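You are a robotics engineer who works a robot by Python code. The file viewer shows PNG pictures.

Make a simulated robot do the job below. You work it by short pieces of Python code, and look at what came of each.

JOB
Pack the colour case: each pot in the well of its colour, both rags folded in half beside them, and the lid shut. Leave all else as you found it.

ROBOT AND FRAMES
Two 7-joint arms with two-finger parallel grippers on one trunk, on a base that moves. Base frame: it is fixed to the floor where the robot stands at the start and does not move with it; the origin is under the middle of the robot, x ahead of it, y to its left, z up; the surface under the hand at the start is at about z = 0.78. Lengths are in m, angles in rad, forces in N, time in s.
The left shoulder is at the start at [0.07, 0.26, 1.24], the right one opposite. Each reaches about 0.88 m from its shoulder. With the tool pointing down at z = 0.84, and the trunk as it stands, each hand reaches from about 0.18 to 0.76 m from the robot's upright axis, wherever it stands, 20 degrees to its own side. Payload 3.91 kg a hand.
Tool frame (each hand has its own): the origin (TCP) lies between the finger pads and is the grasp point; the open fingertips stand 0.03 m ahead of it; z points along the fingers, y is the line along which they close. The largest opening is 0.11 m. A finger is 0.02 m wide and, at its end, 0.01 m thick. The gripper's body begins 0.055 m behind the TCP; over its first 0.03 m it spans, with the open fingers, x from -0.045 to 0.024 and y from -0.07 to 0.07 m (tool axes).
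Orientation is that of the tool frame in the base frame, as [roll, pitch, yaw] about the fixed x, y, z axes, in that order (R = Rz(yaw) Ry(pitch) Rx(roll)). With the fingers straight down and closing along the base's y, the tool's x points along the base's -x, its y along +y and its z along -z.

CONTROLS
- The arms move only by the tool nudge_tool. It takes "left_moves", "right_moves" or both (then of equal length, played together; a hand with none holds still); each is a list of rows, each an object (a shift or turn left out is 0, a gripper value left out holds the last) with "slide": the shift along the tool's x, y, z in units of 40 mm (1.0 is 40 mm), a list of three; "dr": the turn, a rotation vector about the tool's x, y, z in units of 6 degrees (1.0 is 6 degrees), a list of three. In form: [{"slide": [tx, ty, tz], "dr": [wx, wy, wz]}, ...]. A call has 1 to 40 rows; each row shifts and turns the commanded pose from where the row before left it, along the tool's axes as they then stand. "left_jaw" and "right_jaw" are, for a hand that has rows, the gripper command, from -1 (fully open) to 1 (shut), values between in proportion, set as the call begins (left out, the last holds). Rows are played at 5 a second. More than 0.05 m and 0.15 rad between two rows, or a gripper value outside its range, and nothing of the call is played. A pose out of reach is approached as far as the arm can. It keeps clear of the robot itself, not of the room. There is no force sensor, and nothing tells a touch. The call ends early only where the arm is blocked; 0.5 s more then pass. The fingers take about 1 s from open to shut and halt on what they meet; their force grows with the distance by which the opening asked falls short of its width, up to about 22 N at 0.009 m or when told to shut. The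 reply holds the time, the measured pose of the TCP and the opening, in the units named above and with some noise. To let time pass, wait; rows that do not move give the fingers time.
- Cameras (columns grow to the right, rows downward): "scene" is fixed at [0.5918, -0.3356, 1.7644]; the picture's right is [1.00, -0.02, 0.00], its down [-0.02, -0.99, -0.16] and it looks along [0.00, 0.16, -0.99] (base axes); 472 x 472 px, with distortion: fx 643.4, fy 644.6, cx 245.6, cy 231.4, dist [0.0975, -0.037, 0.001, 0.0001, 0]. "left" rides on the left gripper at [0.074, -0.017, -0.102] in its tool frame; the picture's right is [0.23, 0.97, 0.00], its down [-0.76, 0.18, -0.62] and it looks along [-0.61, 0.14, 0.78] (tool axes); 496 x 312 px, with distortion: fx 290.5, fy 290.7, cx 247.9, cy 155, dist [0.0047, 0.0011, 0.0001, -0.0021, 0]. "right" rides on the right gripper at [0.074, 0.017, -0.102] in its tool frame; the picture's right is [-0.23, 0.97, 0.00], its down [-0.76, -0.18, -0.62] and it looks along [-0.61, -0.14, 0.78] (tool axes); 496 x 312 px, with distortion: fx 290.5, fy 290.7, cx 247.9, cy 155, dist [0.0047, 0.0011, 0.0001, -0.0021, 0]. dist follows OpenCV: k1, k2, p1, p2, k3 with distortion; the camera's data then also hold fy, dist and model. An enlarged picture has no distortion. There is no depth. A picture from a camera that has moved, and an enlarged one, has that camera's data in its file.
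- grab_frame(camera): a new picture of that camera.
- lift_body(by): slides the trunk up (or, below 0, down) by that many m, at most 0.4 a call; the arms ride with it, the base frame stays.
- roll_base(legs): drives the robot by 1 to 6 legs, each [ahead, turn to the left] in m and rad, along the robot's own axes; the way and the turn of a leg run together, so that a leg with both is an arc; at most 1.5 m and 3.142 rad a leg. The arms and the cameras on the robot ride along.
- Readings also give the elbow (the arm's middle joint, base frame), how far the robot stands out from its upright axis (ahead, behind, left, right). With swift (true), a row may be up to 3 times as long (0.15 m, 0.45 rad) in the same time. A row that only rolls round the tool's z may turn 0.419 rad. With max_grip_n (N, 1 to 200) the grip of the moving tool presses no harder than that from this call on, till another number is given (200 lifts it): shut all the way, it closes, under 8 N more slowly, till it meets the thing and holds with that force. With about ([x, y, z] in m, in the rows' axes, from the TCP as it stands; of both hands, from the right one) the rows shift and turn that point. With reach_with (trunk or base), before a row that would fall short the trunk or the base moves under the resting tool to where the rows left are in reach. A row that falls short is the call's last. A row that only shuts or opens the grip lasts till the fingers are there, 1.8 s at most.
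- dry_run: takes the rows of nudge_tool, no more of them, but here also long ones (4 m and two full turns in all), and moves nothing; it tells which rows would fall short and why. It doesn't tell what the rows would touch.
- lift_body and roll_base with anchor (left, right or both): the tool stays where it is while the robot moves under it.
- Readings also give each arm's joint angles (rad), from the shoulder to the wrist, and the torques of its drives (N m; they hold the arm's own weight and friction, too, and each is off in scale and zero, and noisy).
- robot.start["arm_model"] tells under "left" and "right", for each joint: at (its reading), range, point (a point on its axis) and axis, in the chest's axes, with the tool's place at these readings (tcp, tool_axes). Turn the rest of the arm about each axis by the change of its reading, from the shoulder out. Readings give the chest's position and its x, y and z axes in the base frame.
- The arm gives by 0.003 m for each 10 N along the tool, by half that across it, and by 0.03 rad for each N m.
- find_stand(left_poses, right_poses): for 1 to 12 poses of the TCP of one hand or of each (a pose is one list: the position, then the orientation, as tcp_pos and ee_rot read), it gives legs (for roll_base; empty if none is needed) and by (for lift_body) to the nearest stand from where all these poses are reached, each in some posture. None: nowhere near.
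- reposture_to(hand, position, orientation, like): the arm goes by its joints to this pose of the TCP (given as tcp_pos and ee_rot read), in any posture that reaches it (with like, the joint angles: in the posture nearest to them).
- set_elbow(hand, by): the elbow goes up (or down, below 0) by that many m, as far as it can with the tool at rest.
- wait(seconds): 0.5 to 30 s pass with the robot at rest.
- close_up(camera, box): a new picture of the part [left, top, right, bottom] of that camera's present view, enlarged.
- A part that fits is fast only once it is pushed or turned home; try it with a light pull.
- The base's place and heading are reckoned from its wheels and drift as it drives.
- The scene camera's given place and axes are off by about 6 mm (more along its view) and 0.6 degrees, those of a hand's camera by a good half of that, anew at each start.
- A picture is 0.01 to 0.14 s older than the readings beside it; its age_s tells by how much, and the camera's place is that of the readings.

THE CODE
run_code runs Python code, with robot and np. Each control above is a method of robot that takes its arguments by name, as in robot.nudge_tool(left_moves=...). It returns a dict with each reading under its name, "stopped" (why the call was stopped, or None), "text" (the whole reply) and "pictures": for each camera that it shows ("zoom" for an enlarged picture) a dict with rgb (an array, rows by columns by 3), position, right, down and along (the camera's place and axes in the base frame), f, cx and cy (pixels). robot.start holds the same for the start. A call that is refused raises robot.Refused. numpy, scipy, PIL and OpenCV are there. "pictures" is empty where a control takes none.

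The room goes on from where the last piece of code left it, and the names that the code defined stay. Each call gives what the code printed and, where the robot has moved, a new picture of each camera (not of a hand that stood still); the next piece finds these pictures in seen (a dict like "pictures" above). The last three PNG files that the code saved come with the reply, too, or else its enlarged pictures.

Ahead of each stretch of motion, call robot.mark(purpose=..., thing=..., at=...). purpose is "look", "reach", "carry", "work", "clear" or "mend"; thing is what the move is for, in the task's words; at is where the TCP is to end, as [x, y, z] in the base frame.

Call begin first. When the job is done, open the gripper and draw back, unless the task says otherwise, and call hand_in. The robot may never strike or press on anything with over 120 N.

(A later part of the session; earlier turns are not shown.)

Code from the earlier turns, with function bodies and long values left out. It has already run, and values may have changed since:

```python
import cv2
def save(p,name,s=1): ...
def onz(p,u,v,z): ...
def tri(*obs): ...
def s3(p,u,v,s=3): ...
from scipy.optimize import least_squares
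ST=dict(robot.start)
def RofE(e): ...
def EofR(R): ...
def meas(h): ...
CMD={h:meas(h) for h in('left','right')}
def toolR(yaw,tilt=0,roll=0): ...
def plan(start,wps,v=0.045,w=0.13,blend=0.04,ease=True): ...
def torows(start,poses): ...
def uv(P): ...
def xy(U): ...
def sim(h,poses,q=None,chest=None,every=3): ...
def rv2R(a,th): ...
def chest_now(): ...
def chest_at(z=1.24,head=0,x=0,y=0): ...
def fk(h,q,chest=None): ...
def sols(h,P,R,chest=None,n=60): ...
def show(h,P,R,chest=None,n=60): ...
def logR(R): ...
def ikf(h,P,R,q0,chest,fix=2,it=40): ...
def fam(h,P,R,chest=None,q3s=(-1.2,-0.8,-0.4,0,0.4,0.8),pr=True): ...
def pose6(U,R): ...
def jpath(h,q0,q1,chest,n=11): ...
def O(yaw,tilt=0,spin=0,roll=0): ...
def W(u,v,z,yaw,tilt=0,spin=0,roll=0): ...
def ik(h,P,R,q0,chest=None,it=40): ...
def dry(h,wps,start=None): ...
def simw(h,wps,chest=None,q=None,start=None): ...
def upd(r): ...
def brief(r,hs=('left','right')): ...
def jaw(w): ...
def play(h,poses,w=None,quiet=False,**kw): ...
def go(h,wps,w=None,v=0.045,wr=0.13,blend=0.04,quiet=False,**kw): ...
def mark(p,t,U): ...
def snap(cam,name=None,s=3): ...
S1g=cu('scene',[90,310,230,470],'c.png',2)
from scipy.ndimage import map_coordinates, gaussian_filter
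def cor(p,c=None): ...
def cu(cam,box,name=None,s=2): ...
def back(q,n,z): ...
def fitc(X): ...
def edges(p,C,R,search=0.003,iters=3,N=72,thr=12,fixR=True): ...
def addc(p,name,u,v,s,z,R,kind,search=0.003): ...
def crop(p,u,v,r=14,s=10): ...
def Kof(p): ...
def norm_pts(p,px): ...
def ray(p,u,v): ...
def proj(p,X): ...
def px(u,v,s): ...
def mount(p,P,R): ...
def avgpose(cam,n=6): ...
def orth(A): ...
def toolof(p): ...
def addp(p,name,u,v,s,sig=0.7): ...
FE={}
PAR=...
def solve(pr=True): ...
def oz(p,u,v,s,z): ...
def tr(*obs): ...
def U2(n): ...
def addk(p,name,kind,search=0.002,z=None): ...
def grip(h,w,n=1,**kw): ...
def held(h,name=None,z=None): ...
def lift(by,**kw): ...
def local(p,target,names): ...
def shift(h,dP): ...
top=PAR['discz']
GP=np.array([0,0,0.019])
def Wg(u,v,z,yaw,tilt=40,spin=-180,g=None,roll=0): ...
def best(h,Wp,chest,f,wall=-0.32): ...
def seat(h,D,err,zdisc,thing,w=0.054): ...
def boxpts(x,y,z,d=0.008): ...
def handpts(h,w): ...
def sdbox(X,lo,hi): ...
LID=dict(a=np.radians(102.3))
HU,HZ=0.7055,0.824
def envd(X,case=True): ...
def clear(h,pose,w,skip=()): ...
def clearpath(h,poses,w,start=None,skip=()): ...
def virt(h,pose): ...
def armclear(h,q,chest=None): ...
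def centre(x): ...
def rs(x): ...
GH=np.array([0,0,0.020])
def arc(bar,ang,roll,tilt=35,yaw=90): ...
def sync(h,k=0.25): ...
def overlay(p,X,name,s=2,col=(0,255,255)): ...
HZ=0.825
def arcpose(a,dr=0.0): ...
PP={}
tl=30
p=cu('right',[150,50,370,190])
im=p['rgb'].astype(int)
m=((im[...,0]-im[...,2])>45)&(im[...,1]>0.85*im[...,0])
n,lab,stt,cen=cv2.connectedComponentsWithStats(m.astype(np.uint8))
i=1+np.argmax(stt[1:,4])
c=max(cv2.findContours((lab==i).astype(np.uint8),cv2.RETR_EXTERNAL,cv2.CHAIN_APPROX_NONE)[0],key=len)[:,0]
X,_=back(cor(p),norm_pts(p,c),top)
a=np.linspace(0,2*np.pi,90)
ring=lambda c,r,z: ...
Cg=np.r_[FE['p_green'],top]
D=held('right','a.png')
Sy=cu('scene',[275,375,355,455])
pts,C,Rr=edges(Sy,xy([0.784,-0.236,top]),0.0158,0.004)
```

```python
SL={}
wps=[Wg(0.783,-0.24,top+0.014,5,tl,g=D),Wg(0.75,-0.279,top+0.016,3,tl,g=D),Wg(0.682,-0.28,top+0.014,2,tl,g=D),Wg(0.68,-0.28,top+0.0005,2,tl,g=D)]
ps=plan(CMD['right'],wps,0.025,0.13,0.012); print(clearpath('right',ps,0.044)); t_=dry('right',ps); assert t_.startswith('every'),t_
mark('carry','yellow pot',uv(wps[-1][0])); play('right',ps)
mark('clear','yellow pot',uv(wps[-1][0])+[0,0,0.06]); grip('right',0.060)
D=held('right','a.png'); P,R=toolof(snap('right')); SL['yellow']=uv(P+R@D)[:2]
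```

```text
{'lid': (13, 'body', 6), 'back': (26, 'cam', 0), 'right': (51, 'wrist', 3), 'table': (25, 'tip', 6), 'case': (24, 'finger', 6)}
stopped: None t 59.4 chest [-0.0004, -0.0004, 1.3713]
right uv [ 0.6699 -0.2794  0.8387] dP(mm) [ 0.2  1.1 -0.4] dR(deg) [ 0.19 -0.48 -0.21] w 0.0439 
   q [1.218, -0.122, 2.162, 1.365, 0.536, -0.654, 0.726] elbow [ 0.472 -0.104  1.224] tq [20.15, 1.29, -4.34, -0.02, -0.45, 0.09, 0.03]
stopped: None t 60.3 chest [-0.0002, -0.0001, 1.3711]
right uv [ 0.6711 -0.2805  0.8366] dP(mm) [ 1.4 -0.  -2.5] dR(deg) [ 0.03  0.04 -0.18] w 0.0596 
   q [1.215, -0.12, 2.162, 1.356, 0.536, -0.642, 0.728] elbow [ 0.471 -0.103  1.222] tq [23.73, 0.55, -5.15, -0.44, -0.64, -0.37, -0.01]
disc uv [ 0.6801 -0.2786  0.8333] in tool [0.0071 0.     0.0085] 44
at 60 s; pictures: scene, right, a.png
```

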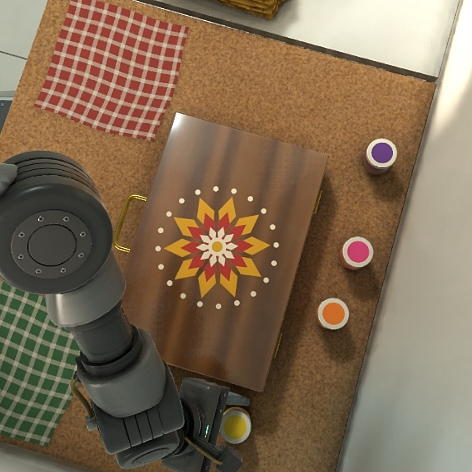

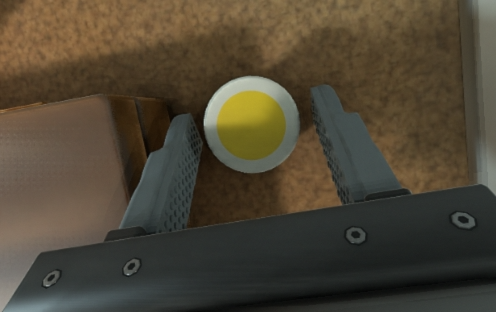

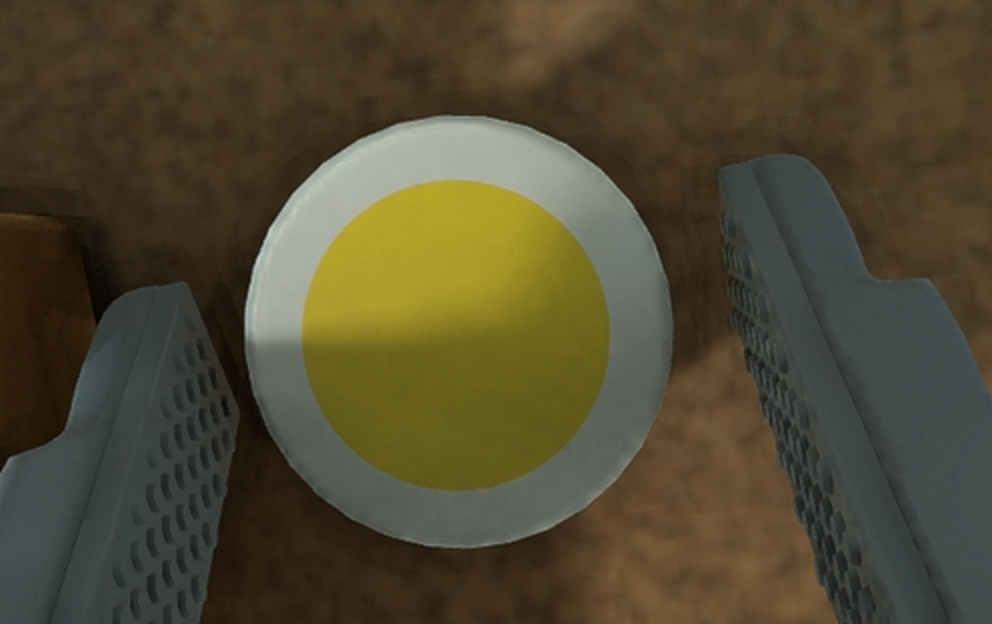

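```python
def approach(h,via,G,yaw,tl,thing,w=None,zh=0.878,v=0.045):
    fin=Wg(*G,top-0.008,yaw,tl); wps=via+[Wg(G[0]-0.002,G[1],zh,yaw,tl)]
    ps=plan(CMD[h],wps,v,0.13,0.025); ps+=plan(ps[-1],[fin],0.02)
    qq=simw(h,wps+[fin]); print(armclear(h,qq)); print(clearpath(h,ps[1:],w or ST[h+'_grip_width'],ps[0]))
    t_=dry(h,ps); assert t_.startswith('every'),t_
    mark('reach',thing,uv(fin[0])); play(h,ps,w); return held(h,'a.png')
D=approach('right',[shift('right',[0,0,0.055])],PP['orange']+[0.001,0],15,30,'orange pot')
```

```text
[ 0.67  -0.28   0.894] q [ 1.31 -0.16  2.09  1.52  0.7  -0.68  0.62] err 0.000 elbow [ 0.48 -0.09  1.26] (vmin -0.09) wrist [ 0.57 -0.28  1.06]
[ 0.762 -0.092  0.894] q [ 1.33 -0.28  2.1   1.03  0.56 -0.29  0.8 ] err 0.000 elbow [ 0.46 -0.05  1.27] (vmin -0.07) wrist [ 0.67 -0.12  1.06]
[ 0.764 -0.092  0.841] q [ 1.21 -0.19  2.13  0.81  0.47 -0.22  0.86] err 0.000 elbow [ 0.46 -0.08  1.22] (vmin -0.08) wrist [ 0.67 -0.12  1.01]
{'lid': (103, 'j6'), 'back': (116, 'j6'), 'right': (228, 'j5'), 'table': (171, 'j6'), 'case': (132, 'j6')}
{'lid': (11, 'tip', 1), 'back': (33, 'cam', 8), 'right': (57, 'wrist', 0), 'table': (27, 'tip', 9), 'case': (26, 'tip', 0)}
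stopped: None t 63.0 chest [-0.0001, -0.0003, 1.3713]
right uv [ 0.7626 -0.0914  0.8406] dP(mm) [-1.1  0.7 -0.4] dR(deg) [-0.01 -0.26 -0.18] w 0.0596 
   q [1.204, -0.202, 2.126, 0.82, 0.463, -0.227, 0.873] elbow [ 0.462 -0.074  1.22 ] tq [27.26, -1.12, -3.74, -2.46, -0.87, -0.48, 0.04]
disc uv [ 0.7726 -0.0898  0.8335] in tool [0.0056 0.0007 0.0116] 10
at 63 s; pictures: scene, right, a.png
```

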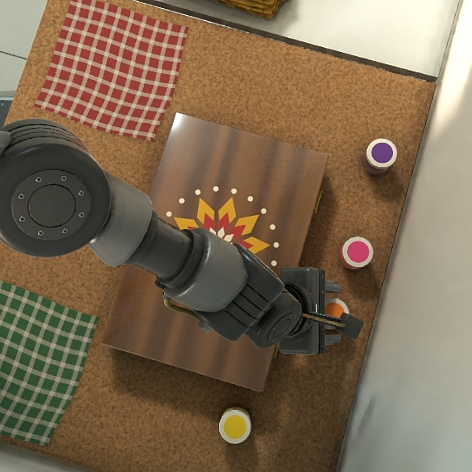

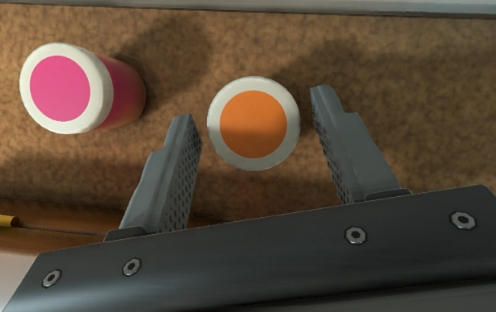

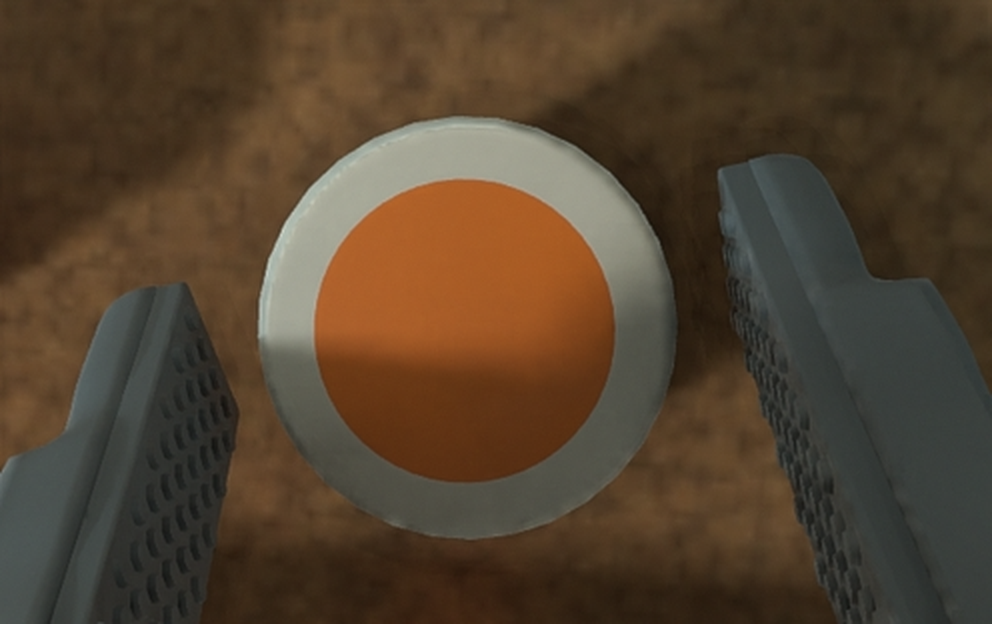

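```python
def discfit(p,C,search=0.005):
    q=cor(p); im=gaussian_filter(p['rgb'].astype(float),(0.7,0.7,0)); sat=(im.max(2)-im.min(2))/(im.max(2)+5); C=np.array(C,float); R=PAR['discR']
    a=np.linspace(0,2*np.pi,72,endpoint=False); d=np.c_[np.cos(a),np.sin(a),0*a]
    for it in range(3):
        rs=np.linspace(R-search,R+min(search,0.004),81); pp=proj(q,(C+d[:,None]*rs[None,:,None]).reshape(-1,3)).reshape(72,-1,2)
        s=map_coordinates(sat,[pp[...,1],pp[...,0]],order=1,mode='nearest'); g=gaussian_filter(np.gradient(s,axis=1),(0,2)); j=g.argmin(1)
        X=C+d*rs[j][:,None]
        o=least_squares(lambda v:np.linalg.norm(X[:,:2]-v[:2],axis=1)-v[2],[C[0],C[1],R],loss='cauchy',f_scale=2e-4,x_scale=1e-3); C[:2]=o.x[:2]; R=o.x[2]; search=max(.002,search*.6)
    return C,R,int((np.abs(o.fun)<3e-4).sum())
def held(h,name=None):
    p=cu(h,[150,50,370,190] if h=='right' else [126,50,346,190],name,2); P,R=toolof(p); C=P+R@GP+[0,0,0.008]
    C,Rr,n=discfit(p,C,0.006); q=cor(p); C=q['position']+(C-q['position'])*PAR['discR']/Rr
    print('disc uv',np.round(uv(C),4),'in tool',np.round(R.T@(C-P),4),n); return R.T@(C-P)
def park(name,via,S,yaw,tl):
    global D
    grip('right',0); D=held('right','b.png'); sync('right',0.1); z0=(CMD['right'][0]+CMD['right'][1]@D)[2]
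    wps=[shift('right',[0,0,0.913-z0])]+[Wg(*v[:2],0.915,v[2],tl,g=D) for v in via]+[Wg(*S,0.91,yaw,tl,g=D),Wg(*S,z0+0.015,yaw,tl,g=D)]
    ps=plan(CMD['right'],wps,0.04,0.13,0.015)+[Wg(*S,z0+0.006,yaw,tl,g=D),Wg(*S,z0+0.002,yaw,tl,g=D)]
    print(clearpath('right',ps,0.044)); qq=simw('right',wps); print(armclear('right',qq)); t_=dry('right',ps); assert t_.startswith('every'),t_
    mark('carry',name+' pot',uv(ps[-1][0])); play('right',ps)
    D2=held('right','c.png'); assert np.linalg.norm(D2-D)<0.002
    mark('clear',name+' pot',uv(ps[-1][0])+[0,0,0.06]); grip('right',0.060)
    D=held('right','a.png'); P,R=toolof(snap('right')); SL[name]=uv(P+R@D)[:2]
park('orange',[],(0.603,-0.28),3,30)
```

```text
stopped: None t 64.1 chest [-0.0002, -0.0004, 1.3712]
right uv [ 0.7631 -0.0915  0.8405] dP(mm) [-0.6  0.7 -0.5] dR(deg) [ 0.09 -0.24 -0.12] w 0.0432 
   q [1.204, -0.201, 2.126, 0.815, 0.464, -0.225, 0.874] elbow [ 0.46  -0.076  1.222] tq [26.87, -0.34, -3.61, -2.77, -0.83, -0.38, 0.01]
disc uv [ 0.7725 -0.0892  0.8336] in tool [ 0.0053 -0.      0.0111] 72
{'lid': (17, 'body', 12), 'back': (34, 'cam', 0), 'right': (49, 'wrist', 9), 'table': (29, 'tip', 12), 'case': (25, 'tip', 12)}
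[ 0.763 -0.092  0.92 ] q [ 1.37 -0.3   2.08  1.1   0.61 -0.31  0.79] err 0.000 elbow [ 0.46 -0.04  1.28] (vmin -0.05) wrist [ 0.67 -0.12  1.08]
[ 0.593 -0.281  0.917] q [ 1.32 -0.23  2.07  1.83  0.9  -0.88  0.36] err 0.000 elbow [ 0.47 -0.06  1.26] (vmin -0.06) wrist [ 0.5  -0.29  1.08]
[ 0.593 -0.281  0.855] q [ 1.22 -0.21  2.15  1.68  0.64 -0.88  0.58] err 0.000 elbow [ 0.46 -0.07  1.22] (vmin -0.07) wrist [ 0.5  -0.29  1.02]
{'lid': (129, 'j6'), 'back': (265, 'j5'), 'right': (62, 'j6'), 'table': (185, 'j6'), 'case': (156, 'j6')}
stopped: None t 67.0 chest [0.0001, -0.0008, 1.3714]
right uv [ 0.5939 -0.2811  0.8404] dP(mm) [ 1.1 -0.5 -2.1] dR(deg) [-0.16 -0.38  0.02] w 0.0432 
   q [1.213, -0.188, 2.213, 1.639, 0.569, -0.866, 0.586] elbow [ 0.462 -0.08   1.224] tq [21.93, 0.29, -5.23, 0.85, -0.63, -0.68, 0.07]
disc uv [ 0.6038 -0.2793  0.834 ] in tool [ 0.0052 -0.0001  0.0112] 72
stopped: None t 67.6 chest [-0.0001, -0.0006, 1.3715]
right uv [ 0.5941 -0.281   0.8403] dP(mm) [ 1.2 -0.4 -2.2] dR(deg) [-0.16 -0.38  0.02] w 0.06 
   q [1.213, -0.188, 2.213, 1.637, 0.567, -0.864, 0.588] elbow [ 0.462 -0.08   1.224] tq [21.93, -0.22, -5.04, 0.74, -0.45, -0.52, -0.01]
disc uv [ 0.6039 -0.2791  0.8337] in tool [ 0.0051 -0.0002  0.0114] 72
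at 68 s; pictures: scene, right, b.png, c.png, a.png
```

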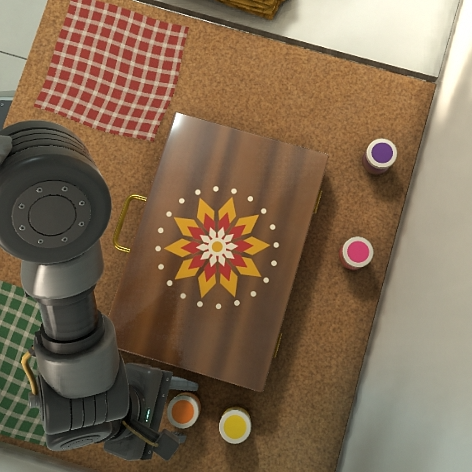

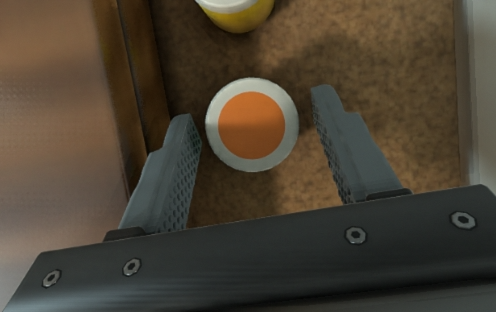

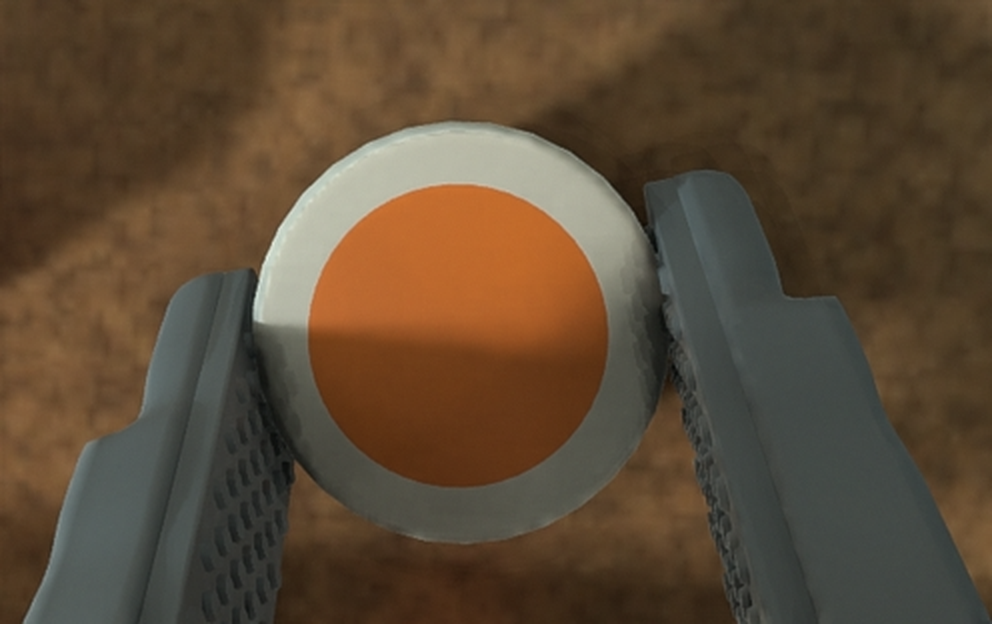

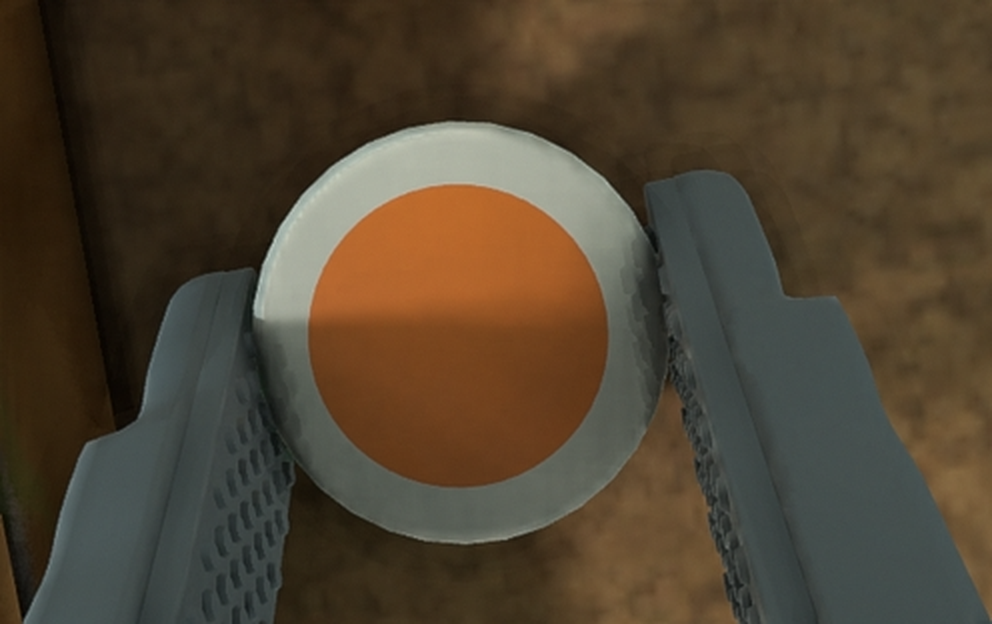

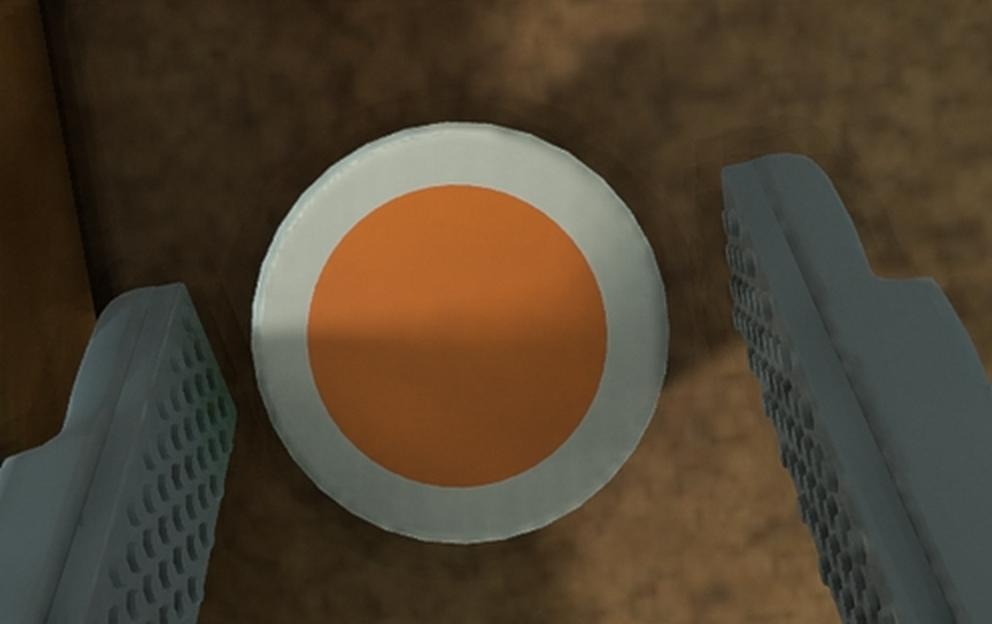

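```python
BARS=np.array([0.4415,-0.0455,0.8375])
def arcL(ang,roll,tilt=30,bar=None):
    d=(BARS if bar is None else bar)-[HU,0,HZ]; a=-np.radians(ang); B=np.array([HU+d[0]*np.cos(a)-d[2]*np.sin(a),BARS[1],HZ+d[0]*np.sin(a)+d[2]*np.cos(a)])
    return Wg(*B,-90,tilt,0,GH,roll)
print(uv(arcL(100,60)[1][:,2]),uv(CMD['left'][0]))
for cz,tlL,r0,r1 in ((1.21,30,15,60),(1.21,35,20,62),(1.21,25,20,65)):
    ch=chest_at(cz); st=(CMD['left'][0]+[0,0,cz-1.37],CMD['left'][1])
    wait=W(0.42,0.20,1.05,-50,25,0)
    wps=[wait]+[(arcL(0,r0,tlL)[0]+[0,0,0.05],arcL(0,r0,tlL)[1])]+[arcL(a,r0+(r1-r0)*a/102,tlL) for a in (0,20,40,60,80,95,102)]
    simw('left',wps,ch,None,st)
    for a in (0,20,60,102):
        LID['a']=np.radians(a); print(a,clear('left',arcL(a,r0+(r1-r0)*a/102,tlL),0.02,('right','back','table')),end=' ')
    print()
LID['a']=0
```

```text
[ 0.75  -0.5   -0.433] [0.5257 0.2118 1.3059]
[0.42 0.2  1.05] q [ 1.93  0.46 -1.76  2.16 -0.99  0.03  2.14] err 0.000 elbow [0.26 0.5  1.33] (vmin 0.36) wrist [0.37 0.26 1.22]
[ 0.437 -0.036  0.904] q [ 1.57 -0.09 -1.88  1.77 -0.71 -0.26  1.38] err 0.000 elbow [0.36 0.32 1.2 ] (vmin 0.32) wrist [0.39 0.06 1.06]
[ 0.437 -0.036  0.854] q [ 1.47 -0.1  -1.95  1.7  -0.64 -0.3   1.28] err 0.000 elbow [0.36 0.32 1.16] (vmin 0.32) wrist [0.39 0.06 1.01]
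[ 0.455 -0.036  0.943] q [ 1.64 -0.09 -1.86  1.82 -0.71 -0.37  1.37] err 0.000 elbow [0.36 0.32 1.23] (vmin 0.32) wrist [0.39 0.06 1.09]
[ 0.502 -0.035  1.019] q [ 1.77 -0.08 -1.79  1.78 -0.73 -0.35  1.33] err 0.000 elbow [0.36 0.32 1.28] (vmin 0.32) wrist [0.41 0.06 1.16]
[ 0.573 -0.036  1.073] q [ 1.83 -0.09 -1.77  1.59 -0.66 -0.3   1.16] err 0.000 elbow [0.35 0.32 1.3 ] (vmin 0.32) wrist [0.46 0.06 1.2 ]
[ 0.659 -0.036  1.098] q [ 1.81 -0.15 -1.82  1.29 -0.52 -0.21  0.93] err 0.000 elbow [0.36 0.29 1.29] (vmin 0.29) wrist [0.53 0.06 1.2 ]
[ 0.726 -0.036  1.096] q [ 1.74 -0.26 -1.88  0.96 -0.37 -0.1   0.76] err 0.000 elbow [0.36 0.26 1.26] (vmin 0.26) wrist [0.59 0.06 1.19]
[ 0.758 -0.036  1.089] q [ 1.68 -0.34 -1.92  0.74 -0.29 -0.01  0.68] err 0.000 elbow [0.36 0.23 1.24] (vmin 0.23) wrist [0.61 0.06 1.17]
0 {'lid': (3, 'tip'), 'case': (8, 'tip')} 20 {'lid': (3, 'tip'), 'case': (86, 'tip')} 60 {'lid': (11, 'tip'), 'case': (218, 'tip')} 102 {'lid': (3, 'tip'), 'case': (231, 'body')} 
[0.42 0.2  1.05] q [ 1.93  0.46 -1.76  2.16 -0.99  0.03  2.14] err 0.000 elbow [0.26 0.5  1.33] (vmin 0.36) wrist [0.37 0.26 1.22]
[ 0.436 -0.034  0.903] q [ 1.5  -0.02 -1.87  1.82 -0.62 -0.37  1.24] err 0.000 elbow [0.36 0.35 1.18] (vmin 0.35) wrist [0.38 0.07 1.05]
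[ 0.436 -0.034  0.853] q [ 1.4  -0.03 -1.94  1.75 -0.53 -0.39  1.13] err 0.000 elbow [0.35 0.34 1.14] (vmin 0.34) wrist [0.38 0.07 1.  ]
[ 0.454 -0.034  0.941] q [ 1.57 -0.02 -1.85  1.87 -0.61 -0.46  1.22] err 0.000 elbow [0.36 0.35 1.2 ] (vmin 0.35) wrist [0.38 0.07 1.08]
[ 0.502 -0.034  1.017] q [ 1.7  -0.01 -1.78  1.82 -0.63 -0.42  1.18] err 0.000 elbow [0.36 0.35 1.25] (vmin 0.35) wrist [0.41 0.07 1.14]
[ 0.573 -0.034  1.072] q [ 1.75 -0.03 -1.75  1.63 -0.56 -0.34  1.02] err 0.000 elbow [0.36 0.34 1.27] (vmin 0.34) wrist [0.46 0.07 1.18]
[ 0.659 -0.034  1.097] q [ 1.74 -0.1  -1.78  1.31 -0.43 -0.22  0.8 ] err 0.000 elbow [0.36 0.32 1.27] (vmin 0.32) wrist [0.53 0.07 1.19]
[ 0.727 -0.034  1.095] q [ 1.68 -0.21 -1.83  0.97 -0.29 -0.07  0.64] err 0.000 elbow [0.37 0.27 1.24] (vmin 0.27) wrist [0.59 0.07 1.18]
[ 0.758 -0.034  1.088] q [ 1.63 -0.3  -1.87  0.73 -0.23  0.04  0.57] err 0.000 elbow [0.37 0.24 1.22] (vmin 0.24) wrist [0.62 0.07 1.16]
0 {'lid': (3, 'tip'), 'case': (9, 'tip')} 20 {'lid': (3, 'tip'), 'case': (84, 'tip')} 60 {'lid': (10, 'tip'), 'case': (217, 'tip')} 102 {'lid': (3, 'tip'), 'case': (226, 'body')} 
[0.42 0.2  1.05] q [ 1.93  0.46 -1.76  2.16 -0.99  0.03  2.14] err 0.000 elbow [0.26 0.5  1.33] (vmin 0.36) wrist [0.37 0.26 1.22]
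[ 0.435 -0.037  0.905] q [ 1.61 -0.16 -1.9   1.8  -0.78 -0.38  1.46] err 0.000 elbow [0.37 0.3  1.21] (vmin 0.30) wrist [0.38 0.04 1.07]
[ 0.435 -0.037  0.855] q [ 1.51 -0.16 -1.98  1.73 -0.7  -0.42  1.36] err 0.000 elbow [0.37 0.29 1.18] (vmin 0.29) wrist [0.38 0.04 1.02]
[ 0.453 -0.037  0.943] q [ 1.68 -0.16 -1.88  1.85 -0.79 -0.49  1.47] err 0.000 elbow [0.37 0.3  1.24] (vmin 0.30) wrist [0.37 0.04 1.09]
[ 0.5   -0.037  1.019] q [ 1.81 -0.14 -1.81  1.81 -0.8  -0.47  1.42] err 0.000 elbow [0.36 0.3  1.29] (vmin 0.30) wrist [0.4  0.04 1.16]
[ 0.571 -0.037  1.072] q [ 1.86 -0.14 -1.8   1.63 -0.71 -0.43  1.22] err 0.000 elbow [0.35 0.3  1.31] (vmin 0.30) wrist [0.45 0.04 1.19]
[ 0.657 -0.037  1.097] q [ 1.83 -0.19 -1.85  1.34 -0.53 -0.37  0.97] err 0.000 elbow [0.36 0.28 1.3 ] (vmin 0.28) wrist [0.52 0.04 1.2 ]
[ 0.725 -0.037  1.095] q [ 1.75 -0.28 -1.93  1.02 -0.35 -0.27  0.79] err 0.000 elbow [0.36 0.25 1.26] (vmin 0.25) wrist [0.57 0.04 1.18]
[ 0.756 -0.037  1.088] q [ 1.69 -0.34 -1.98  0.82 -0.27 -0.2   0.72] err 0.000 elbow [0.36 0.23 1.24] (vmin 0.23) wrist [0.6  0.04 1.16]
0 {'lid': (3, 'tip'), 'case': (10, 'tip')} 20 {'lid': (4, 'tip'), 'case': (84, 'tip')} 60 {'lid': (10, 'tip'), 'case': (218, 'tip')} 102 {'lid': (4, 'tip'), 'case': (227, 'body')}
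at 68 s; pictures: none, as the robot has not moved
```

```python
def resample(start,wps,n,v=0.045,w=0.13,blend=0.03):
    lo_,hi_=0.02,1.0
    for _ in range(30):
        k=(lo_+hi_)/2; m=len(plan(start,wps,v*k,w*k,blend))
        if m>n: lo_=k
        else: hi_=k
    ps=plan(start,wps,v*hi_,w*hi_,blend); return ps+[ps[-1]]*(n-len(ps))
def play2(pl,pr,wl=None,wr=None,**kw):
    a=dict(left_moves=torows(CMD['left'],pl),right_moves=torows(CMD['right'],pr))
    t_=robot.dry_run(**a)['text']; assert t_.startswith('every'),t_
    if wl is not None: a['left_jaw']=jaw(wl)
    if wr is not None: a['right_jaw']=jaw(wr)
    r=upd(robot.nudge_tool(**a,**kw)); CMD['left'],CMD['right']=pl[-1],pr[-1]; brief(r)
    if r['stopped']: print(r['text']); CMD['left'],CMD['right']=meas('left'),meas('right'); raise RuntimeError('stopped')
pk=PP['pink']+[0.001,0]
wr_=[shift('right',[0,0,0.055]),Wg(pk[0]-0.02,pk[1]-0.015,0.90,30,30)]
pr=plan(CMD['right'],wr_,0.045,0.13,0.025); wl_=[W(0.48,0.27,1.25,-35,12,0)]; pl=resample(CMD['left'],wl_,len(pr))
simw('right',wr_); simw('left',wl_); print(clearpath('right',pr[1:],0.06,pr[0]))
mark('reach','pink pot',uv(Wg(*pk,top-0.008,30,30)[0]))
play2(pl,pr,wl=0.02)
lift(-0.16,anchor='right')
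```

```text
[ 0.593 -0.281  0.897] q [ 1.3  -0.22  2.11  1.79  0.81 -0.88  0.42] err 0.000 elbow [ 0.47 -0.07  1.25] (vmin -0.07) wrist [ 0.5  -0.29  1.06]
[ 0.756 -0.013  0.916] q [ 1.36 -0.34  2.08  0.97  0.67 -0.29  0.65] err 0.000 elbow [ 0.45 -0.03  1.28] (vmin -0.05) wrist [ 0.67 -0.06  1.08]
[0.48 0.27 1.25] q [ 2.07  0.37 -1.88  1.79 -1.15  0.33  2.12] err 0.000 elbow [0.26 0.47 1.54] (vmin 0.35) wrist [0.45 0.29 1.44]
{'lid': (14, 'tip', 0), 'back': (37, 'cam', 8), 'right': (53, 'wrist', 0), 'table': (65, 'tip', 0), 'case': (29, 'tip', 0)}
stopped: None t 70.3 chest [-0.0011, 0.0002, 1.3686]
left uv [0.4794 0.2706 1.2522] dP(mm) [-0.6  0.6  2.2] dR(deg) [ 0.01 -0.05  0.33] w 0.0197 
   q [2.15, 0.347, -1.998, 1.801, -1.042, 0.37, 2.157] elbow [0.253 0.461 1.557] tq [19.85, 0.99, 6.83, -3.65, 0.36, 0.21, 0.12]
right uv [ 0.756  -0.0134  0.9154] dP(mm) [-0.  -0.  -1.1] dR(deg) [-0.1  -0.08 -0.2 ] w 0.06 
   q [1.361, -0.346, 2.075, 0.984, 0.667, -0.291, 0.649] elbow [ 0.453 -0.024  1.281] tq [27.9, -1.77, -4.42, -2.58, -0.75, -0.55, -0.02]
stopped: None t 73.2 chest [0.0006, 0.0006, 1.2113]
left uv [0.4801 0.2711 1.0915] dP(mm) [0.1 1.1 1.5] dR(deg) [0.07 0.05 0.33] w 0.0197 
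   q [2.14, 0.349, -1.991, 1.801, -1.049, 0.363, 2.155] elbow [0.255 0.461 1.398] tq [18.9, 1.16, 6.68, -3.6, 0.53, 0.13, 0.06]
right uv [ 0.7565 -0.0135  0.9164] dP(mm) [ 0.4 -0.1 -0.1] dR(deg) [-0.01 -0.03 -0.14] w 0.06 
   q [1.728, -0.412, 2.171, 1.302, 0.862, -0.201, 0.431] elbow [0.445 0.001 1.252] tq [27.11, 0.47, -5.37, -3.61, -0.55, -0.61, 0.04]
at 73 s; pictures: scene, right, left
```

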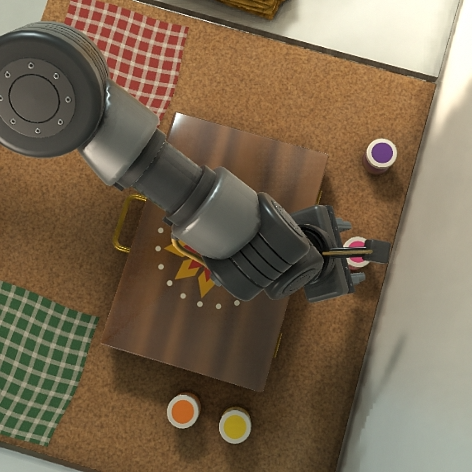

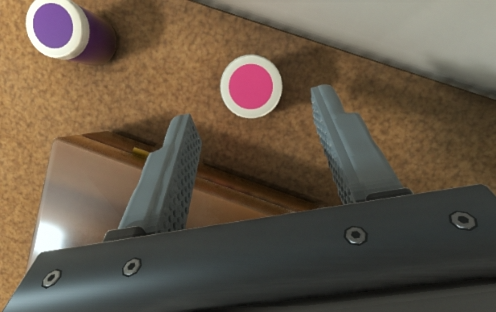

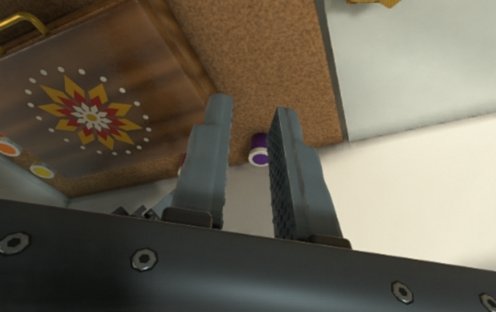

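```python
p=snap('right'); C,Rr,n=discfit(p,xy([*pk,top])); print(uv(C),Rr,n); pk=uv(C)[:2]
C,Rr,n=discfit(p,xy([*PP['purple'],top])); print(uv(C),Rr,n)
sync('right',0.1)
D=approach('right',[],pk,32,30,'pink pot',zh=0.868,v=0.03)
```

```text
[0.7849 0.0086 0.8326] 0.015712117598159443 72
[0.7814 0.1625 0.8326] 0.01547061559124713 70
[0.775 0.004 0.884] q [ 1.64 -0.36  2.19  1.12  0.81 -0.16  0.47] err 0.000 elbow [ 0.46 -0.01  1.22] (vmin -0.01) wrist [ 0.69 -0.05  1.05]
[0.777 0.004 0.841] q [ 1.56 -0.32  2.21  1.03  0.74 -0.16  0.5 ] err 0.000 elbow [ 0.47 -0.02  1.19] (vmin -0.02) wrist [ 0.7  -0.05  1.01]
{'lid': (103, 'j6'), 'back': (92, 'j6'), 'right': (283, 'j5'), 'table': (171, 'j6'), 'case': (131, 'j6')}
{'lid': (15, 'carrier', 5), 'back': (16, 'cam', 4), 'right': (282, 'wrist', 0), 'table': (27, 'tip', 5), 'case': (42, 'finger', 5)}
stopped: None t 75.0 chest [0.0005, 0.0007, 1.2113]
right uv [0.7774 0.0028 0.8403] dP(mm) [ 0.6 -0.8 -0.7] dR(deg) [-0.1  -0.09 -0.25] w 0.06 
   q [1.553, -0.33, 2.192, 1.031, 0.745, -0.164, 0.511] elbow [ 0.463 -0.022  1.186] tq [28.44, -1.02, -4.29, -3.73, -0.68, -0.49, 0.05]
disc uv [0.7856 0.0067 0.8332] in tool [0.0041 0.0003 0.0112] 72
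at 75 s; pictures: scene, right, a.png
```

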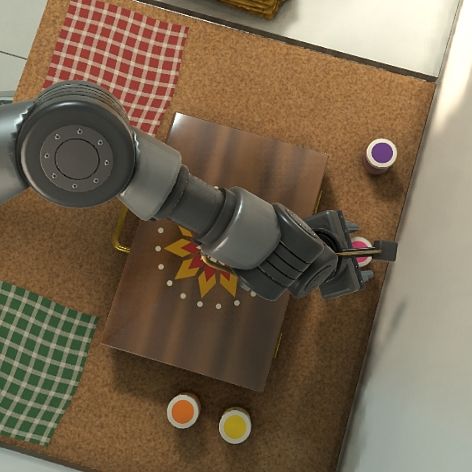

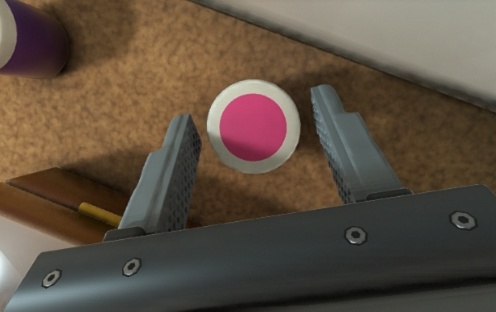

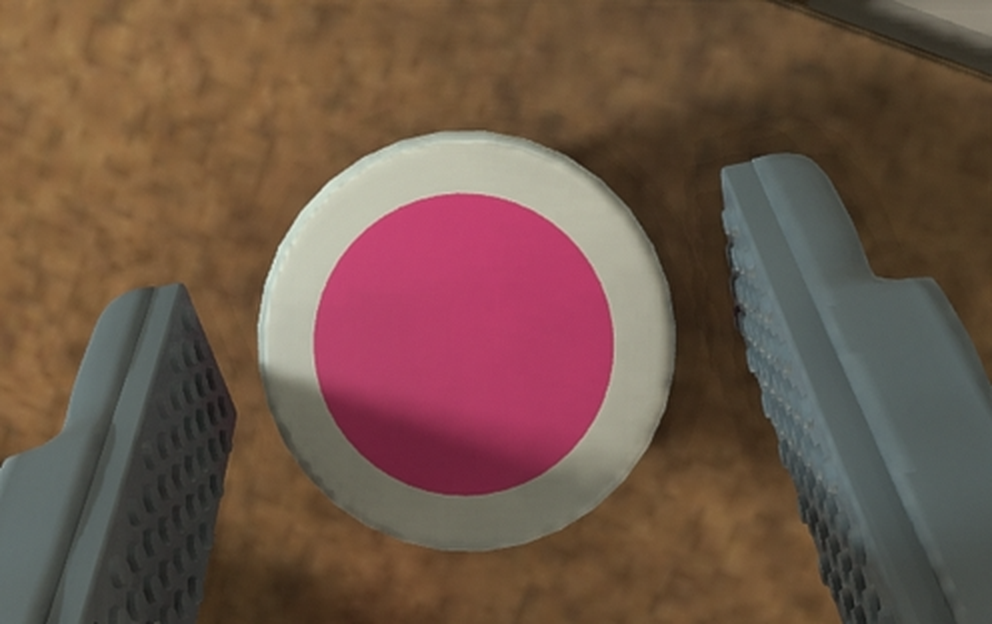

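```python
pu=PP['purple']+[0.001,0.001]
for S,yw in (((0.528,-0.28),8),((0.755,-0.295),3)):
    wps=[shift('right',[0,0,0.08]),Wg(*S,0.905,yw,30),Wg(*S,0.825,yw,30),Wg(*S,0.885,yw,30),Wg(*pu,0.885,43,33),Wg(*pu,0.825,43,33),Wg(*pu,0.905,43,33),Wg(0.62,-0.30,0.93,5,33)]
    simw('right',wps); print(dry('right',wps))
```

```text
[0.777 0.004 0.921] q [ 1.71 -0.37  2.16  1.15  0.87 -0.14  0.47] err 0.000 elbow [ 0.46 -0.01  1.24] (vmin -0.02) wrist [ 0.7  -0.05  1.09]
[ 0.519 -0.281  0.921] q [ 1.89  0.07  2.23  2.42  1.2  -0.67 -0.71] err 0.000 elbow [ 0.51 -0.17  1.31] (vmin -0.17) wrist [ 0.42 -0.29  1.09]
[ 0.519 -0.281  0.841] q [ 1.66  0.08  2.34  2.26  1.18 -0.84 -0.6 ] err 0.000 elbow [ 0.52 -0.16  1.23] (vmin -0.17) wrist [ 0.42 -0.29  1.01]
[ 0.519 -0.281  0.901] q [ 1.83  0.08  2.26  2.38  1.21 -0.72 -0.69] err 0.000 elbow [ 0.51 -0.17  1.29] (vmin -0.17) wrist [ 0.42 -0.29  1.07]
[0.773 0.153 0.901] q [ 1.66 -0.34  2.57  0.77  0.59  0.17  0.35] err 0.009 elbow [ 0.46 -0.01  1.22] (vmin -0.11) wrist [0.7  0.08 1.06]
[0.773 0.153 0.841] q [ 1.5  -0.3   2.57  0.6   0.52  0.19  0.35] err 0.000 elbow [ 0.46 -0.03  1.16] (vmin -0.03) wrist [0.7  0.08 1.  ]
[0.773 0.153 0.921] q [ 1.7  -0.35  2.55  0.81  0.62  0.17  0.36] err 0.000 elbow [ 0.46 -0.01  1.23] (vmin -0.01) wrist [0.7  0.08 1.08]
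[ 0.61  -0.301  0.946] q [ 2.03  0.07  2.31  2.14  0.86 -0.52 -0.29] err 0.000 elbow [ 0.49 -0.17  1.36] (vmin -0.17) wrist [ 0.51 -0.31  1.11]
right hand would fall short: row 5 (row 5: joint 2, 3 at its end (1 is at the shoulder); short by 0.195 m and 0.244 rad; another posture of the arm reaches the last pose; with reach_with the robot looks for a place from which the rows are in reach)
[0.777 0.004 0.921] q [ 1.71 -0.37  2.16  1.15  0.87 -0.14  0.47] err 0.000 elbow [ 0.46 -0.01  1.24] (vmin -0.02) wrist [ 0.7  -0.05  1.09]
[ 0.746 -0.295  0.921] q [ 1.73 -0.05  2.05  1.52  0.93 -0.31  0.36] err 0.000 elbow [ 0.51 -0.12  1.26] (vmin -0.12) wrist [ 0.65 -0.3   1.09]
[ 0.746 -0.295  0.841] q [ 1.58 -0.02  2.13  1.42  0.81 -0.39  0.44] err 0.000 elbow [ 0.51 -0.13  1.2 ] (vmin -0.13) wrist [ 0.65 -0.3   1.01]
[ 0.746 -0.295  0.901] q [ 1.69 -0.04  2.07  1.5   0.9  -0.34  0.38] err 0.000 elbow [ 0.51 -0.12  1.24] (vmin -0.13) wrist [ 0.65 -0.3   1.07]
[0.773 0.153 0.901] q [ 1.62 -0.37  2.41  0.74  0.68  0.11  0.48] err 0.000 elbow [ 0.45 -0.01  1.21] (vmin -0.10) wrist [0.7  0.08 1.06]
[0.773 0.153 0.841] q [ 1.47 -0.31  2.42  0.56  0.6   0.15  0.48] err 0.000 elbow [ 0.46 -0.02  1.15] (vmin -0.02) wrist [0.7  0.08 1.  ]
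[0.773 0.153 0.921] q [ 1.67 -0.38  2.4   0.77  0.71  0.11  0.48] err 0.000 elbow [ 0.45 -0.    1.22] (vmin -0.01) wrist [0.7  0.08 1.08]
[ 0.61  -0.301  0.946] q [ 2.03  0.07  2.31  2.14  0.86 -0.52 -0.29] err 0.000 elbow [ 0.49 -0.17  1.36] (vmin -0.17) wrist [ 0.51 -0.31  1.11]
every row is in reach
at 75 s; pictures: scene
```

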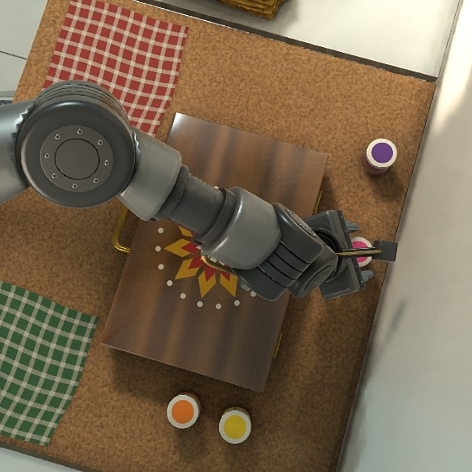

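```python
grip('right',0); D=held('right','b.png'); sync('right',0.1); z0=(CMD['right'][0]+CMD['right'][1]@D)[2]; S=(0.757,-0.295); tl=30
wps=[shift('right',xy([-0.004,-0.006,0.028])),Wg(0.77,-0.2,z0+0.03,12,tl,g=D),Wg(*S,z0+0.025,3,tl,g=D),Wg(*S,z0+0.012,3,tl,g=D)]
ps=plan(CMD['right'],wps,0.04,0.13,0.012)+[Wg(*S,z0+0.005,3,tl,g=D),Wg(*S,z0+0.002,3,tl,g=D)]
POTS=[SL['yellow'],SL['orange']]
print(clearpath('right',ps,0.044)); qq=simw('right',wps); print(armclear('right',qq)); t_=dry('right',ps); assert t_.startswith('every'),t_
mark('carry','pink pot',uv(ps[-1][0])); play('right',ps)
D2=held('right','c.png'); assert np.linalg.norm(D2-D)<0.002
mark('clear','pink pot',uv(ps[-1][0])+[0,0,0.06]); grip('right',0.060)
D=held('right','a.png'); P,R=toolof(snap('right')); SL['pink']=uv(P+R@D)[:2]
```

```text
stopped: None t 76.4 chest [0.0005, 0.0006, 1.2113]
right uv [0.7775 0.0032 0.8402] dP(mm) [ 0.7 -0.4 -0.8] dR(deg) [-0.01 -0.04 -0.19] w 0.0437 
   q [1.553, -0.33, 2.192, 1.031, 0.745, -0.164, 0.513] elbow [ 0.463 -0.022  1.186] tq [28.3, -0.99, -4.38, -3.67, -0.48, -0.47, 0.0]
disc uv [0.7852 0.0073 0.8333] in tool [ 0.004  -0.0001  0.0109] 72
{'lid': (24, 'body', 0), 'back': (17, 'cam', 0), 'right': (34, 'wrist', 9), 'table': (28, 'tip', 11), 'case': (48, 'body', 11), 'pots': (26, 'carrier', 11)}
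[ 0.774 -0.003  0.868] q [ 1.61 -0.35  2.18  1.11  0.8  -0.18  0.48] err 0.000 elbow [ 0.46 -0.02  1.21] (vmin -0.02) wrist [ 0.69 -0.05  1.03]
[ 0.761 -0.202  0.87 ] q [ 1.64 -0.16  2.13  1.4   0.83 -0.33  0.42] err 0.000 elbow [ 0.49 -0.08  1.22] (vmin -0.08) wrist [ 0.67 -0.22  1.04]
[ 0.748 -0.296  0.865] q [ 1.63 -0.03  2.1   1.44  0.84 -0.36  0.42] err 0.000 elbow [ 0.51 -0.13  1.22] (vmin -0.13) wrist [ 0.65 -0.3   1.03]
[ 0.748 -0.296  0.852] q [ 1.6  -0.02  2.12  1.42  0.82 -0.37  0.43] err 0.000 elbow [ 0.51 -0.13  1.21] (vmin -0.13) wrist [ 0.65 -0.3   1.02]
{'lid': (133, 'j6'), 'back': (135, 'j6'), 'right': (47, 'j6'), 'table': (182, 'j6'), 'case': (158, 'j6'), 'pots': (125, 'j6')}
stopped: None t 79.1 chest [-0.0003, 0.0004, 1.2087]
right uv [ 0.7485 -0.2959  0.8427] dP(mm) [ 0.4 -0.4  0.2] dR(deg) [-0.21 -0.26 -0.01] w 0.0437 
   q [1.6, -0.014, 2.155, 1.422, 0.782, -0.375, 0.419] elbow [ 0.513 -0.135  1.204] tq [26.64, -1.39, -5.8, -2.58, -0.58, -0.72, 0.03]
disc uv [ 0.7568 -0.2951  0.8344] in tool [ 0.004  -0.0001  0.0109] 72
stopped: None t 79.9 chest [-0.0005, 0.0009, 1.2087]
right uv [ 0.7486 -0.2961  0.8428] dP(mm) [ 0.5 -0.5  0.3] dR(deg) [ 0.18 -0.13 -0.06] w 0.0598 
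   q [1.6, -0.007, 2.157, 1.415, 0.791, -0.374, 0.417] elbow [ 0.513 -0.137  1.204] tq [26.31, -1.53, -5.36, -2.43, -0.43, -0.56, 0.05]
disc uv [ 0.7586 -0.2956  0.8339] in tool [0.0051 0.     0.0132] 72
at 80 s; pictures: scene, right, b.png, c.png, a.png
```

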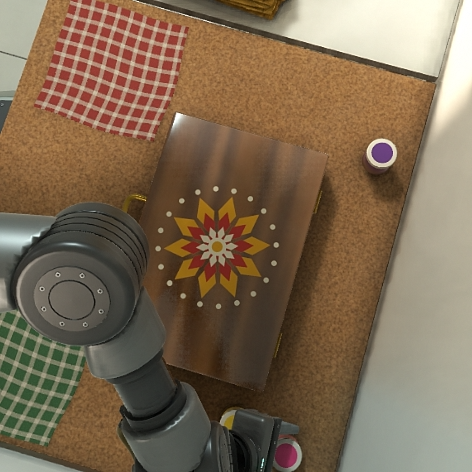

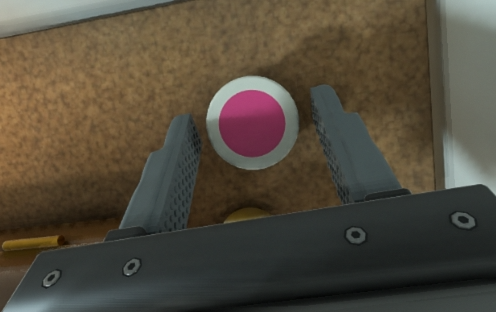

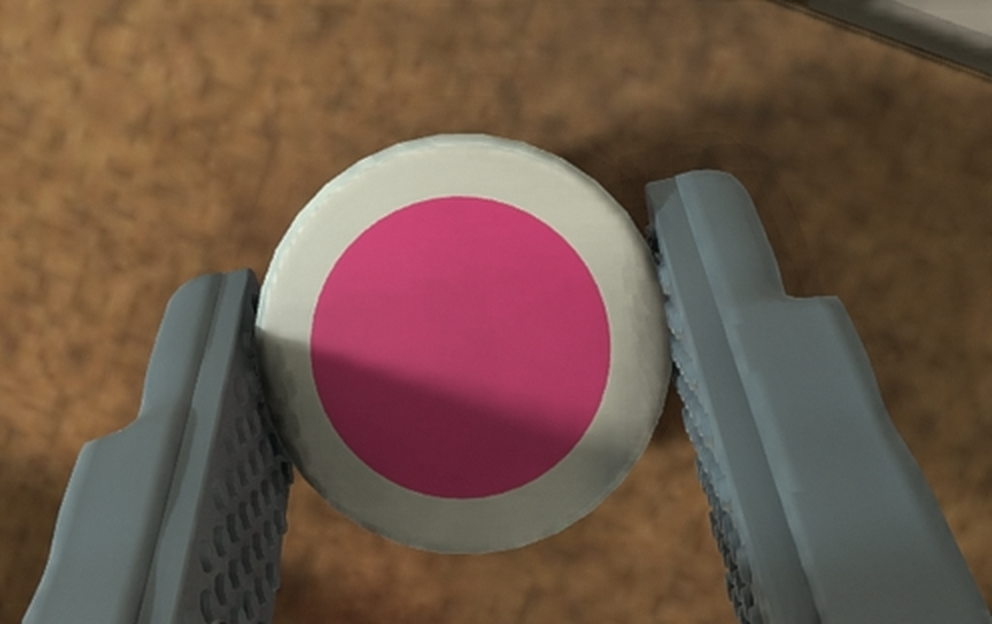

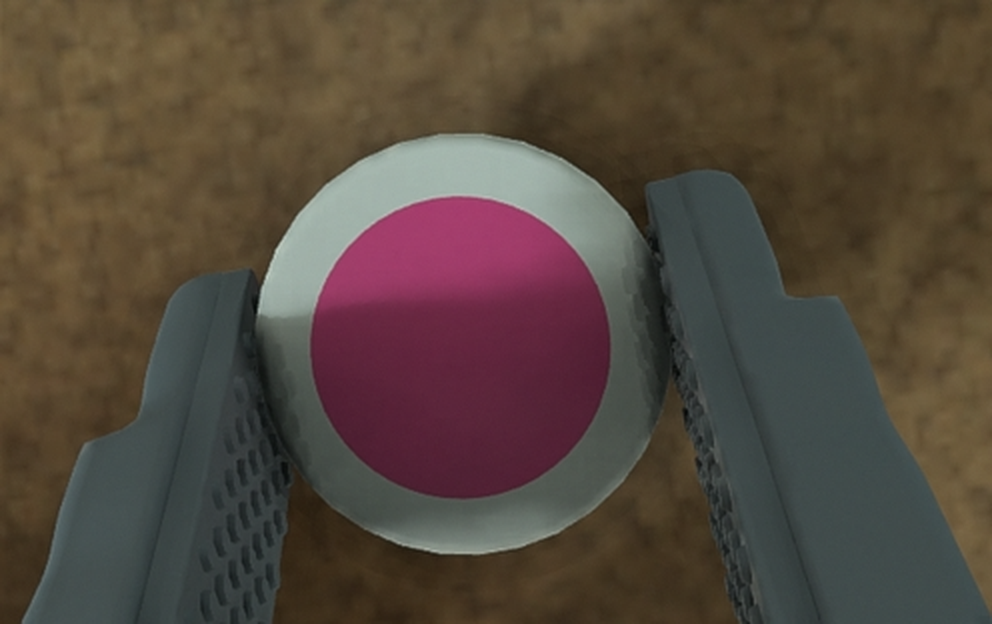

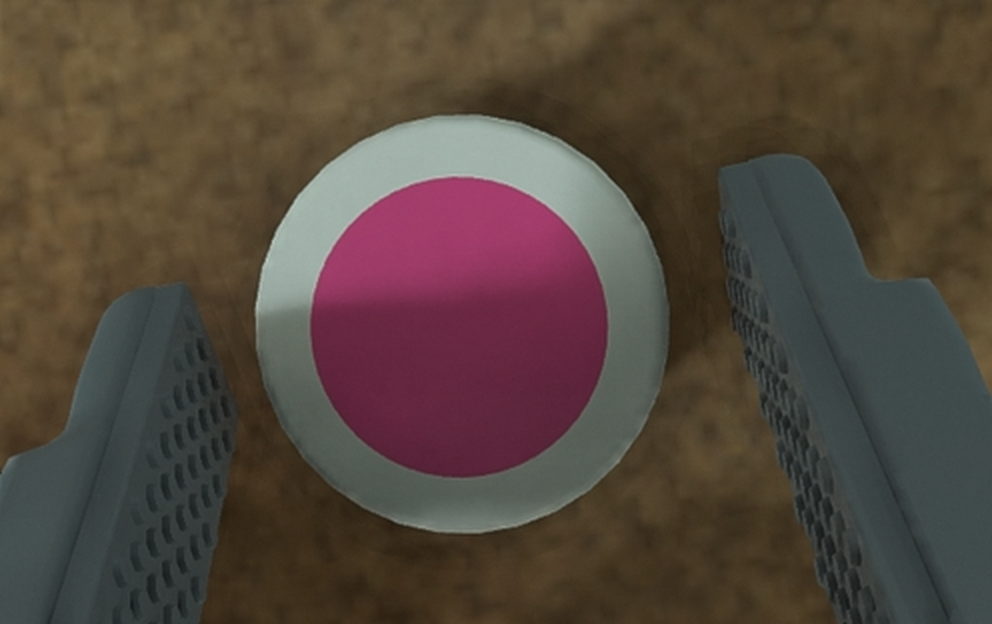

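```python
POTS=[SL['yellow'],SL['orange']]
D=approach('right',[shift('right',[0,0,0.05]),Wg(0.765,-0.02,0.885,30,33)],pu,43,33,'purple pot',zh=0.872)
```

```text
[ 0.748 -0.296  0.892] q [ 1.7  -0.03  2.11  1.48  0.86 -0.32  0.37] err 0.000 elbow [ 0.51 -0.13  1.24] (vmin -0.13) wrist [ 0.65 -0.3   1.06]
[ 0.756 -0.025  0.901] q [ 1.71 -0.39  2.2   1.34  0.83 -0.29  0.38] err 0.000 elbow [ 0.45 -0.    1.24] (vmin -0.10) wrist [ 0.67 -0.08  1.06]
[0.771 0.153 0.888] q [ 1.61 -0.37  2.42  0.73  0.66  0.11  0.47] err 0.000 elbow [ 0.45 -0.01  1.2 ] (vmin -0.01) wrist [0.7  0.08 1.05]
[0.773 0.153 0.841] q [ 1.48 -0.31  2.43  0.56  0.6   0.16  0.48] err 0.000 elbow [ 0.46 -0.03  1.15] (vmin -0.03) wrist [0.7  0.08 1.  ]
{'lid': (97, 'j6'), 'back': (90, 'j6'), 'right': (315, 'elbow'), 'table': (165, 'j6'), 'case': (125, 'j6'), 'pots': (311, 'j5')}
{'lid': (11, 'body', 15), 'back': (20, 'tip', 14), 'right': (40, 'wrist', 0), 'table': (27, 'tip', 15), 'case': (39, 'body', 15), 'pots': (49, 'finger', 0)}
stopped: None t 83.8 chest [0.0001, 0.0012, 1.2077]
right uv [0.7744 0.1536 0.8406] dP(mm) [1.1 0.4 0.1] dR(deg) [-0.09 -0.09 -0.08] w 0.0598 
   q [1.454, -0.33, 2.278, 0.527, 0.658, 0.098, 0.607] elbow [ 0.462 -0.023  1.147] tq [30.14, -1.62, -2.39, -5.19, -0.59, -0.58, -0.01]
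disc uv [0.7815 0.1604 0.8321] in tool [0.0046 0.0001 0.0124] 72
at 84 s; pictures: scene, right, a.png
```

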